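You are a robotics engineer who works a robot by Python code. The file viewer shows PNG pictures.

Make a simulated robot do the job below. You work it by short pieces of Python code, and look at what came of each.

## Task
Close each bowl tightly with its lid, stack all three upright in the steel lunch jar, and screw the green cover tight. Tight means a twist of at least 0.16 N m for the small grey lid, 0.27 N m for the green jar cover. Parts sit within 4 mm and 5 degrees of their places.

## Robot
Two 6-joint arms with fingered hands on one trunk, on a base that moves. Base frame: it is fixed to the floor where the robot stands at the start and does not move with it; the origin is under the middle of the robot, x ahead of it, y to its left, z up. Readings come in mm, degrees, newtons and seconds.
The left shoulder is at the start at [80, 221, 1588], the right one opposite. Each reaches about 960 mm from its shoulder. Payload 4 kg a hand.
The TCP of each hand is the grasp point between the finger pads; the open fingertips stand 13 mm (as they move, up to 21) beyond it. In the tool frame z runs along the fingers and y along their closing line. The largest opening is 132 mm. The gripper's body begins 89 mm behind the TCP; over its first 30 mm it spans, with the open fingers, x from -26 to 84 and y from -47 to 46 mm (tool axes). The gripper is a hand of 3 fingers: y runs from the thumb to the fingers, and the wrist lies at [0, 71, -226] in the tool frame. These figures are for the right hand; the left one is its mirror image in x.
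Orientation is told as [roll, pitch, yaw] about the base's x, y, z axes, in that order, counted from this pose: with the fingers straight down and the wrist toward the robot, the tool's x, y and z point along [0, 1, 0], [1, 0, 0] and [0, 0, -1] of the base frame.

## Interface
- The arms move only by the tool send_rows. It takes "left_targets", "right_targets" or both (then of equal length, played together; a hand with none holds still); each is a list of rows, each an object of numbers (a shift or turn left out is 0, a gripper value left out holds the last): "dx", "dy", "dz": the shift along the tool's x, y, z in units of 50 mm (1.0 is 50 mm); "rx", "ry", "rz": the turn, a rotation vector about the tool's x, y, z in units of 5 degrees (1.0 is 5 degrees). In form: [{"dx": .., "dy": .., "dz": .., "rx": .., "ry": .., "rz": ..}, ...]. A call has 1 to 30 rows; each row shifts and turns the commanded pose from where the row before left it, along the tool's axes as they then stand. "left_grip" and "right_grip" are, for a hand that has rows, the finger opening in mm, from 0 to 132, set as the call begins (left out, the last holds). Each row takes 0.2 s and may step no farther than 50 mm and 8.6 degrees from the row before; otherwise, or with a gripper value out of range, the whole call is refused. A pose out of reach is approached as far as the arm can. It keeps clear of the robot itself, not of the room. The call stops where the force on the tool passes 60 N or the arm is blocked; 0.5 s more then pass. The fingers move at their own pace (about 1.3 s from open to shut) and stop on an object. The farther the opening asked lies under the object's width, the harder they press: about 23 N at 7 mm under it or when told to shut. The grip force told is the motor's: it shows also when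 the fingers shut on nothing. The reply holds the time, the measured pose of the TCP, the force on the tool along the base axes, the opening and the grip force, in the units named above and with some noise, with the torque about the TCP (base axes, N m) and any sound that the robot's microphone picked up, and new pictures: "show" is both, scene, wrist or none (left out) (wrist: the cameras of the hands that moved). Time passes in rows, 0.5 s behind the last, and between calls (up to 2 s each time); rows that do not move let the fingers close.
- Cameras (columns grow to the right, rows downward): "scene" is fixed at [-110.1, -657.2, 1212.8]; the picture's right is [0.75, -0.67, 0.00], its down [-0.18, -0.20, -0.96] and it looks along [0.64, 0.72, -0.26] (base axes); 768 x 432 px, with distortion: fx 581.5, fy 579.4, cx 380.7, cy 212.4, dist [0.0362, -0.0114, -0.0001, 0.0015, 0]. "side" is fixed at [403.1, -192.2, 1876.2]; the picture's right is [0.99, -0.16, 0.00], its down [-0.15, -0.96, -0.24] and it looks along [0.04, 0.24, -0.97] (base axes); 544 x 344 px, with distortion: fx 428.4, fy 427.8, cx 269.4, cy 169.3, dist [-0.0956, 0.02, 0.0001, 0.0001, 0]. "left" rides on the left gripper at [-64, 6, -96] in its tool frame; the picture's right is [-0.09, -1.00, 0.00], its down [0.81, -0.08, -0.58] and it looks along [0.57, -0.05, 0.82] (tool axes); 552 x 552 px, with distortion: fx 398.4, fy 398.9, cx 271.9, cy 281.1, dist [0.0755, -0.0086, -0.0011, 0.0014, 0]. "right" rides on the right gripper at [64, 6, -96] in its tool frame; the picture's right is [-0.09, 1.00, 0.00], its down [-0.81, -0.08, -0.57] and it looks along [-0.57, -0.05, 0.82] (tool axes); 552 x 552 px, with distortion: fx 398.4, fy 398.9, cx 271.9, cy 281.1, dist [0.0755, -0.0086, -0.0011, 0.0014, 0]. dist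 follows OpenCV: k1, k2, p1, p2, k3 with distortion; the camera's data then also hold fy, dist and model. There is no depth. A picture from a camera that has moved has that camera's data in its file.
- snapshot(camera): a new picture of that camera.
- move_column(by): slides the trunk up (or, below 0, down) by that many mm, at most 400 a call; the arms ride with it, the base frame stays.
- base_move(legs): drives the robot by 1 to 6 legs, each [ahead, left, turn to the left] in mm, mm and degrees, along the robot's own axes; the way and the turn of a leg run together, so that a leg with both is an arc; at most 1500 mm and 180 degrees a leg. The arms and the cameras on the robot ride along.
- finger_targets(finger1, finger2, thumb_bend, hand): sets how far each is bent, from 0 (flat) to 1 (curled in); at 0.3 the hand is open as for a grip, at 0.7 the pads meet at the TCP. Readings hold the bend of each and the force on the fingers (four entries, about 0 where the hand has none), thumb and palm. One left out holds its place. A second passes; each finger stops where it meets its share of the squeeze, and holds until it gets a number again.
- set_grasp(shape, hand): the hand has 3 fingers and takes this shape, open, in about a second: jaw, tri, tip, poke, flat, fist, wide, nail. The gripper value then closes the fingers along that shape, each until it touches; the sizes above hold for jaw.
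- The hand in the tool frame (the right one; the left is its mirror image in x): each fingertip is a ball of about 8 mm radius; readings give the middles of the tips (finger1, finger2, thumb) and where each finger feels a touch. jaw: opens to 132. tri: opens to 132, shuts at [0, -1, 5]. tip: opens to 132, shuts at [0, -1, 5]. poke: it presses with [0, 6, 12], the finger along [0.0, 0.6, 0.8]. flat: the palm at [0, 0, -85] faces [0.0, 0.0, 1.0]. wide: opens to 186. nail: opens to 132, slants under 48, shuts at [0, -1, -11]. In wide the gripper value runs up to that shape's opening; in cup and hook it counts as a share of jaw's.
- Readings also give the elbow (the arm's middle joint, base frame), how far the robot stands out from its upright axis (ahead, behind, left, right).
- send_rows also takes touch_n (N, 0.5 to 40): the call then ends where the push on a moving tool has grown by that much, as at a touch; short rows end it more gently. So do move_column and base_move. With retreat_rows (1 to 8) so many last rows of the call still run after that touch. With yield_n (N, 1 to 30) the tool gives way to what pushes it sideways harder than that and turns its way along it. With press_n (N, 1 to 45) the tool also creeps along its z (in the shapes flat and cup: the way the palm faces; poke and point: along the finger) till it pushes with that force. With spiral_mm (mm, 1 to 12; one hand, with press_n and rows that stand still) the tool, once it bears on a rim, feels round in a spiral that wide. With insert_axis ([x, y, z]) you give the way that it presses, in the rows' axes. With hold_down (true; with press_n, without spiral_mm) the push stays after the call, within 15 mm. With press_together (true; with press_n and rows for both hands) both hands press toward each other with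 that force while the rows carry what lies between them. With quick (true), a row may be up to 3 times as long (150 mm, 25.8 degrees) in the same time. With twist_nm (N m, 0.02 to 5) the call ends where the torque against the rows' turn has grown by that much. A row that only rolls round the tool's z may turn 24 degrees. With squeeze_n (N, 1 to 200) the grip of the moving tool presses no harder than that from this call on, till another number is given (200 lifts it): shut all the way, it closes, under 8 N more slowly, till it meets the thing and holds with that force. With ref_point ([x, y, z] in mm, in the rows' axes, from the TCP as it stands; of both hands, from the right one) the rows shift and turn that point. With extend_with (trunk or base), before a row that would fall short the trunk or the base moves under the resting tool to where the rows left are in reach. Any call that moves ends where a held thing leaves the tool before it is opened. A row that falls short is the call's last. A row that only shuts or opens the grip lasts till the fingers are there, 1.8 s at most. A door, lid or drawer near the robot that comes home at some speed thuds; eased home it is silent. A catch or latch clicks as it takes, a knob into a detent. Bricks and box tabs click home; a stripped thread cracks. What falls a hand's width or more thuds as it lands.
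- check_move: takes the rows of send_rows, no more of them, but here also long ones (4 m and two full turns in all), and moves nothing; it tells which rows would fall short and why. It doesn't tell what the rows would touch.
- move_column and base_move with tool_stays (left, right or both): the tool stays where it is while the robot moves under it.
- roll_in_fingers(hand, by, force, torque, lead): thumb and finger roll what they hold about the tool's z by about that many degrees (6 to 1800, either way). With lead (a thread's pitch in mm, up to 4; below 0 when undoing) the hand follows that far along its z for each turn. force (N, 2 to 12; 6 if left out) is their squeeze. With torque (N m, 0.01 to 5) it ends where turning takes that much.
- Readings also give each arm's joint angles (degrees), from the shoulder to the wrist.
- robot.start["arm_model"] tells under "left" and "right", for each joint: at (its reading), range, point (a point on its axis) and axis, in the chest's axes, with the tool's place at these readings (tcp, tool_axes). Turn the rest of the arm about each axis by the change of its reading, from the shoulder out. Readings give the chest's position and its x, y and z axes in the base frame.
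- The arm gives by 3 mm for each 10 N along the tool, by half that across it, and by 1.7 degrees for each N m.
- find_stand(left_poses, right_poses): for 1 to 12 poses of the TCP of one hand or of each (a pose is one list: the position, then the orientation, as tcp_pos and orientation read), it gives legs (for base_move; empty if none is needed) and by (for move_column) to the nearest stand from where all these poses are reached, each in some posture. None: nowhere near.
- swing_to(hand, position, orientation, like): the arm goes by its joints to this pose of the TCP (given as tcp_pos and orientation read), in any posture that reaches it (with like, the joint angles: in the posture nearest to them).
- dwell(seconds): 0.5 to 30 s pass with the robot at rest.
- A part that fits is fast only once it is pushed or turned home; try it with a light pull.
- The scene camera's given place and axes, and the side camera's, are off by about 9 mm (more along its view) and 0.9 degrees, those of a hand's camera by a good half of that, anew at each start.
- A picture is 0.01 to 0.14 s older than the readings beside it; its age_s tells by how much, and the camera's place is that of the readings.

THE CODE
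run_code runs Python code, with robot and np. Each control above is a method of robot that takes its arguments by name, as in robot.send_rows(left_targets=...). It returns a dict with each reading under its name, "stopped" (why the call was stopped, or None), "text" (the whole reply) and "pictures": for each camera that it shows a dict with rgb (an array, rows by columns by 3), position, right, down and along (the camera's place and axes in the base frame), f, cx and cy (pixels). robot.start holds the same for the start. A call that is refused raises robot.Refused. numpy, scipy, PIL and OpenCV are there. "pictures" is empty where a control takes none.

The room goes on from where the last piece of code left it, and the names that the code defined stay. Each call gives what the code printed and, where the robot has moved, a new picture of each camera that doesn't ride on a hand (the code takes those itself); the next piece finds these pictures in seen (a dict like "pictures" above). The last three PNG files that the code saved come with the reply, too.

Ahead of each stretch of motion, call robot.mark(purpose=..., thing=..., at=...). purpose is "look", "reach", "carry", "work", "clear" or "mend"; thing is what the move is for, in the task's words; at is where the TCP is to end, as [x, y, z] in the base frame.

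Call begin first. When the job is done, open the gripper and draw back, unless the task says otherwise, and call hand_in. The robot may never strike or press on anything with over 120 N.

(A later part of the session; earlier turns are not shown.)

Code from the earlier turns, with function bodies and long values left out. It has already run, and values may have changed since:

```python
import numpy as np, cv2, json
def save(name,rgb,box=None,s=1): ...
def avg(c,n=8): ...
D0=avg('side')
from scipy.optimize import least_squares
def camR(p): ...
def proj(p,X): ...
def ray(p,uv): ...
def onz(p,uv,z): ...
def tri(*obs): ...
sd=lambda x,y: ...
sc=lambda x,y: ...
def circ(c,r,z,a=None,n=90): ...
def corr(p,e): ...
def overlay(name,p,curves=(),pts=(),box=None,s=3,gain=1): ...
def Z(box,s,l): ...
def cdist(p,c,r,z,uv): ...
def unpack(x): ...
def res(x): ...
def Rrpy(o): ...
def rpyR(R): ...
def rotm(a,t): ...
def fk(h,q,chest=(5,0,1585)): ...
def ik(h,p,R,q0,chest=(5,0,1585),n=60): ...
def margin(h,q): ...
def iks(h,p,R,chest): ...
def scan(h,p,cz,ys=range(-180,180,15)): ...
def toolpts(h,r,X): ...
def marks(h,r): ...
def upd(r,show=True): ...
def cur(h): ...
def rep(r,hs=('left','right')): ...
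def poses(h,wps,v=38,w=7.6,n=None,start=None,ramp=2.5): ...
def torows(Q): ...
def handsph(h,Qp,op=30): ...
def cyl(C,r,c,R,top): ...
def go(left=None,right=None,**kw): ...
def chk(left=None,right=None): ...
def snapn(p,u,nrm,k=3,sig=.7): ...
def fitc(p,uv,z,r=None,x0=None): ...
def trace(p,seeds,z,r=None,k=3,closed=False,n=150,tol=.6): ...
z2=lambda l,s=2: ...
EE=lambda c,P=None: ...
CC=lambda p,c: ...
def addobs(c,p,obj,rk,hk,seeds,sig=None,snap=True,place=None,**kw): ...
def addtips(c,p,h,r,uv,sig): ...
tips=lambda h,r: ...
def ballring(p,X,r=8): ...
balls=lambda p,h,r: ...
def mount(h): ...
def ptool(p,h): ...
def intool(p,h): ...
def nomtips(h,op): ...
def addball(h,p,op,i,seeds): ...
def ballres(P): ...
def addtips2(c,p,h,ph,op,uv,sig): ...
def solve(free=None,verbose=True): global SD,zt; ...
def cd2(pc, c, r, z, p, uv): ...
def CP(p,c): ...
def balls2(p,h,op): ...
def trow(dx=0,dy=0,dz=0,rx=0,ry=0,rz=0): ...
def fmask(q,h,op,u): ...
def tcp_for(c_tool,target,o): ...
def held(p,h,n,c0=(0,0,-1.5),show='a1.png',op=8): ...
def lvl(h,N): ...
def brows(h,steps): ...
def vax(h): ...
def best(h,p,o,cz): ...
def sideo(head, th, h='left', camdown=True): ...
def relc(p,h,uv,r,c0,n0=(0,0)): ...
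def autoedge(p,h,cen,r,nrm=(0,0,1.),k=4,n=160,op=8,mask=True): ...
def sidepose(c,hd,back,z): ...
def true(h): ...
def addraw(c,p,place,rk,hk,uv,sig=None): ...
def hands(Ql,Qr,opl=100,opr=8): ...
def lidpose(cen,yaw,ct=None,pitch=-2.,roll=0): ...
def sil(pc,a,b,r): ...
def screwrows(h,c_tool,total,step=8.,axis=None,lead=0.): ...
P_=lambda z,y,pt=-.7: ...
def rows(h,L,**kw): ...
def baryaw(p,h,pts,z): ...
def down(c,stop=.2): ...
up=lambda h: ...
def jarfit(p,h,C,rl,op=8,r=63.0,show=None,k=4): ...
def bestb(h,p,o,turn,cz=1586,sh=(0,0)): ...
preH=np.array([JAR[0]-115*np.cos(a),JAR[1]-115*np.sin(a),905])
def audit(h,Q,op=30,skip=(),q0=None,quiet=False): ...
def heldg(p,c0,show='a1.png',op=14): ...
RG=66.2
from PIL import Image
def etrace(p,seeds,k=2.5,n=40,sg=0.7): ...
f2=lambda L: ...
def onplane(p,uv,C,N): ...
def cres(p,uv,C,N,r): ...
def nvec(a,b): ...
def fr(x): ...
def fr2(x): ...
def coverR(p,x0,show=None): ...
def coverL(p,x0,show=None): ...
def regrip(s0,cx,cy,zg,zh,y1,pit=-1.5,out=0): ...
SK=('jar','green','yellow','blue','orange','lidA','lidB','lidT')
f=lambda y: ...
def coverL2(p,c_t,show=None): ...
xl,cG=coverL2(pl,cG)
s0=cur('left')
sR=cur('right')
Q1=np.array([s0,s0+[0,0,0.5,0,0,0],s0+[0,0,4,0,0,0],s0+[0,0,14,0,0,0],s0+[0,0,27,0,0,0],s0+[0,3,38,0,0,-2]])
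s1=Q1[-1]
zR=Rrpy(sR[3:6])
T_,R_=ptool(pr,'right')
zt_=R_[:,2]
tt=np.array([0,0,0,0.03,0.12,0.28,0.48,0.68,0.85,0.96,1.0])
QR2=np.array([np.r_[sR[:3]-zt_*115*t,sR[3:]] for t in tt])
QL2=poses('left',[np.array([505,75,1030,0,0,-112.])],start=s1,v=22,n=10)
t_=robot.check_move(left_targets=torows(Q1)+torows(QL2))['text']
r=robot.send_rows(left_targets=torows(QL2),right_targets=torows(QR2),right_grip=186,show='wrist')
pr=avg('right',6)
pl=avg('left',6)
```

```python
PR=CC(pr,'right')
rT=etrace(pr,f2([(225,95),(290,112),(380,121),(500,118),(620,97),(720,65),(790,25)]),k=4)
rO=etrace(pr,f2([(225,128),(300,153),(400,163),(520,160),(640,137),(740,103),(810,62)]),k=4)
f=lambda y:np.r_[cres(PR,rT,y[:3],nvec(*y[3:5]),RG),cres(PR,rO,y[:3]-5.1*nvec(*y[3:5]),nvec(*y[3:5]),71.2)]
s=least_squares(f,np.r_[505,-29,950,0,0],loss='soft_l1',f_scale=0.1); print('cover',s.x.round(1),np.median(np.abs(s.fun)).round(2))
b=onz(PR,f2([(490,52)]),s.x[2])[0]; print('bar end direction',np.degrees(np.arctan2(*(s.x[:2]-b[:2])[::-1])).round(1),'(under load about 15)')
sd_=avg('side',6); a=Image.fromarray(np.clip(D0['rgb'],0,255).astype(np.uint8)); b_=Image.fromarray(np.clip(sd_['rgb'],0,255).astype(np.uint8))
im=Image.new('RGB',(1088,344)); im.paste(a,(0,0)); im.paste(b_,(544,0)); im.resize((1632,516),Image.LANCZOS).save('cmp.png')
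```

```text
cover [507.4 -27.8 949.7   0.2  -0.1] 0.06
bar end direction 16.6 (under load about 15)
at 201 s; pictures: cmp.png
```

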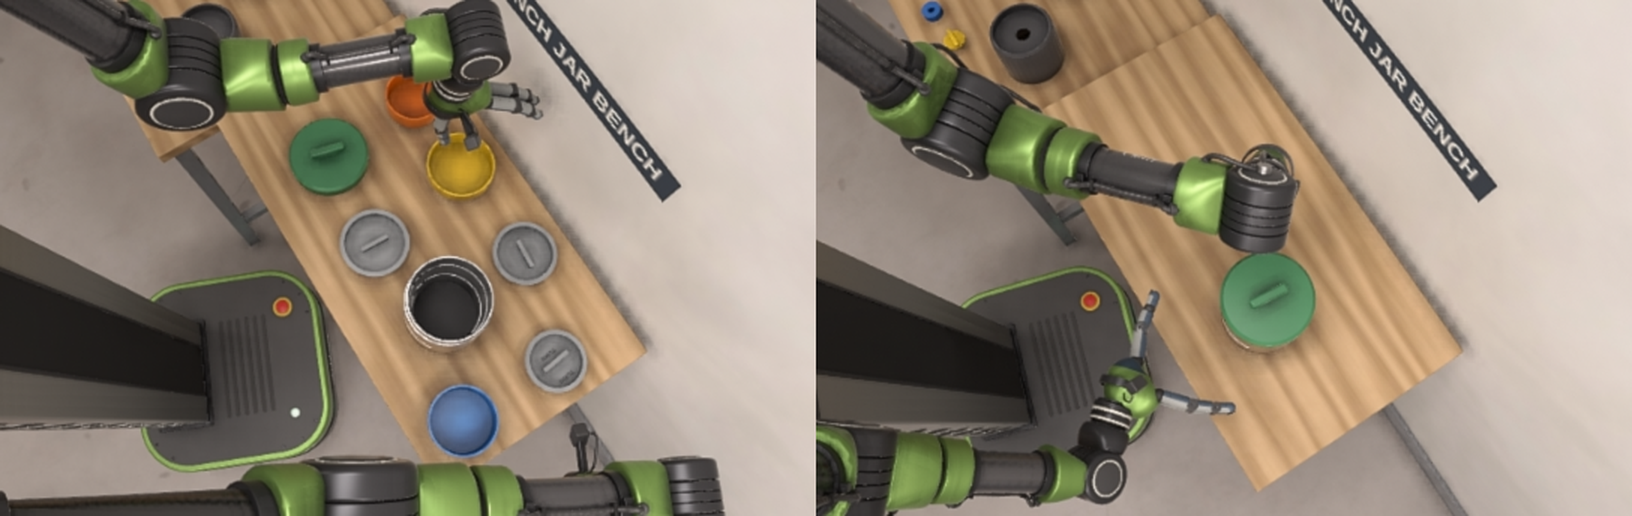

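Request:
hand_in()

```text
Handed in.
```

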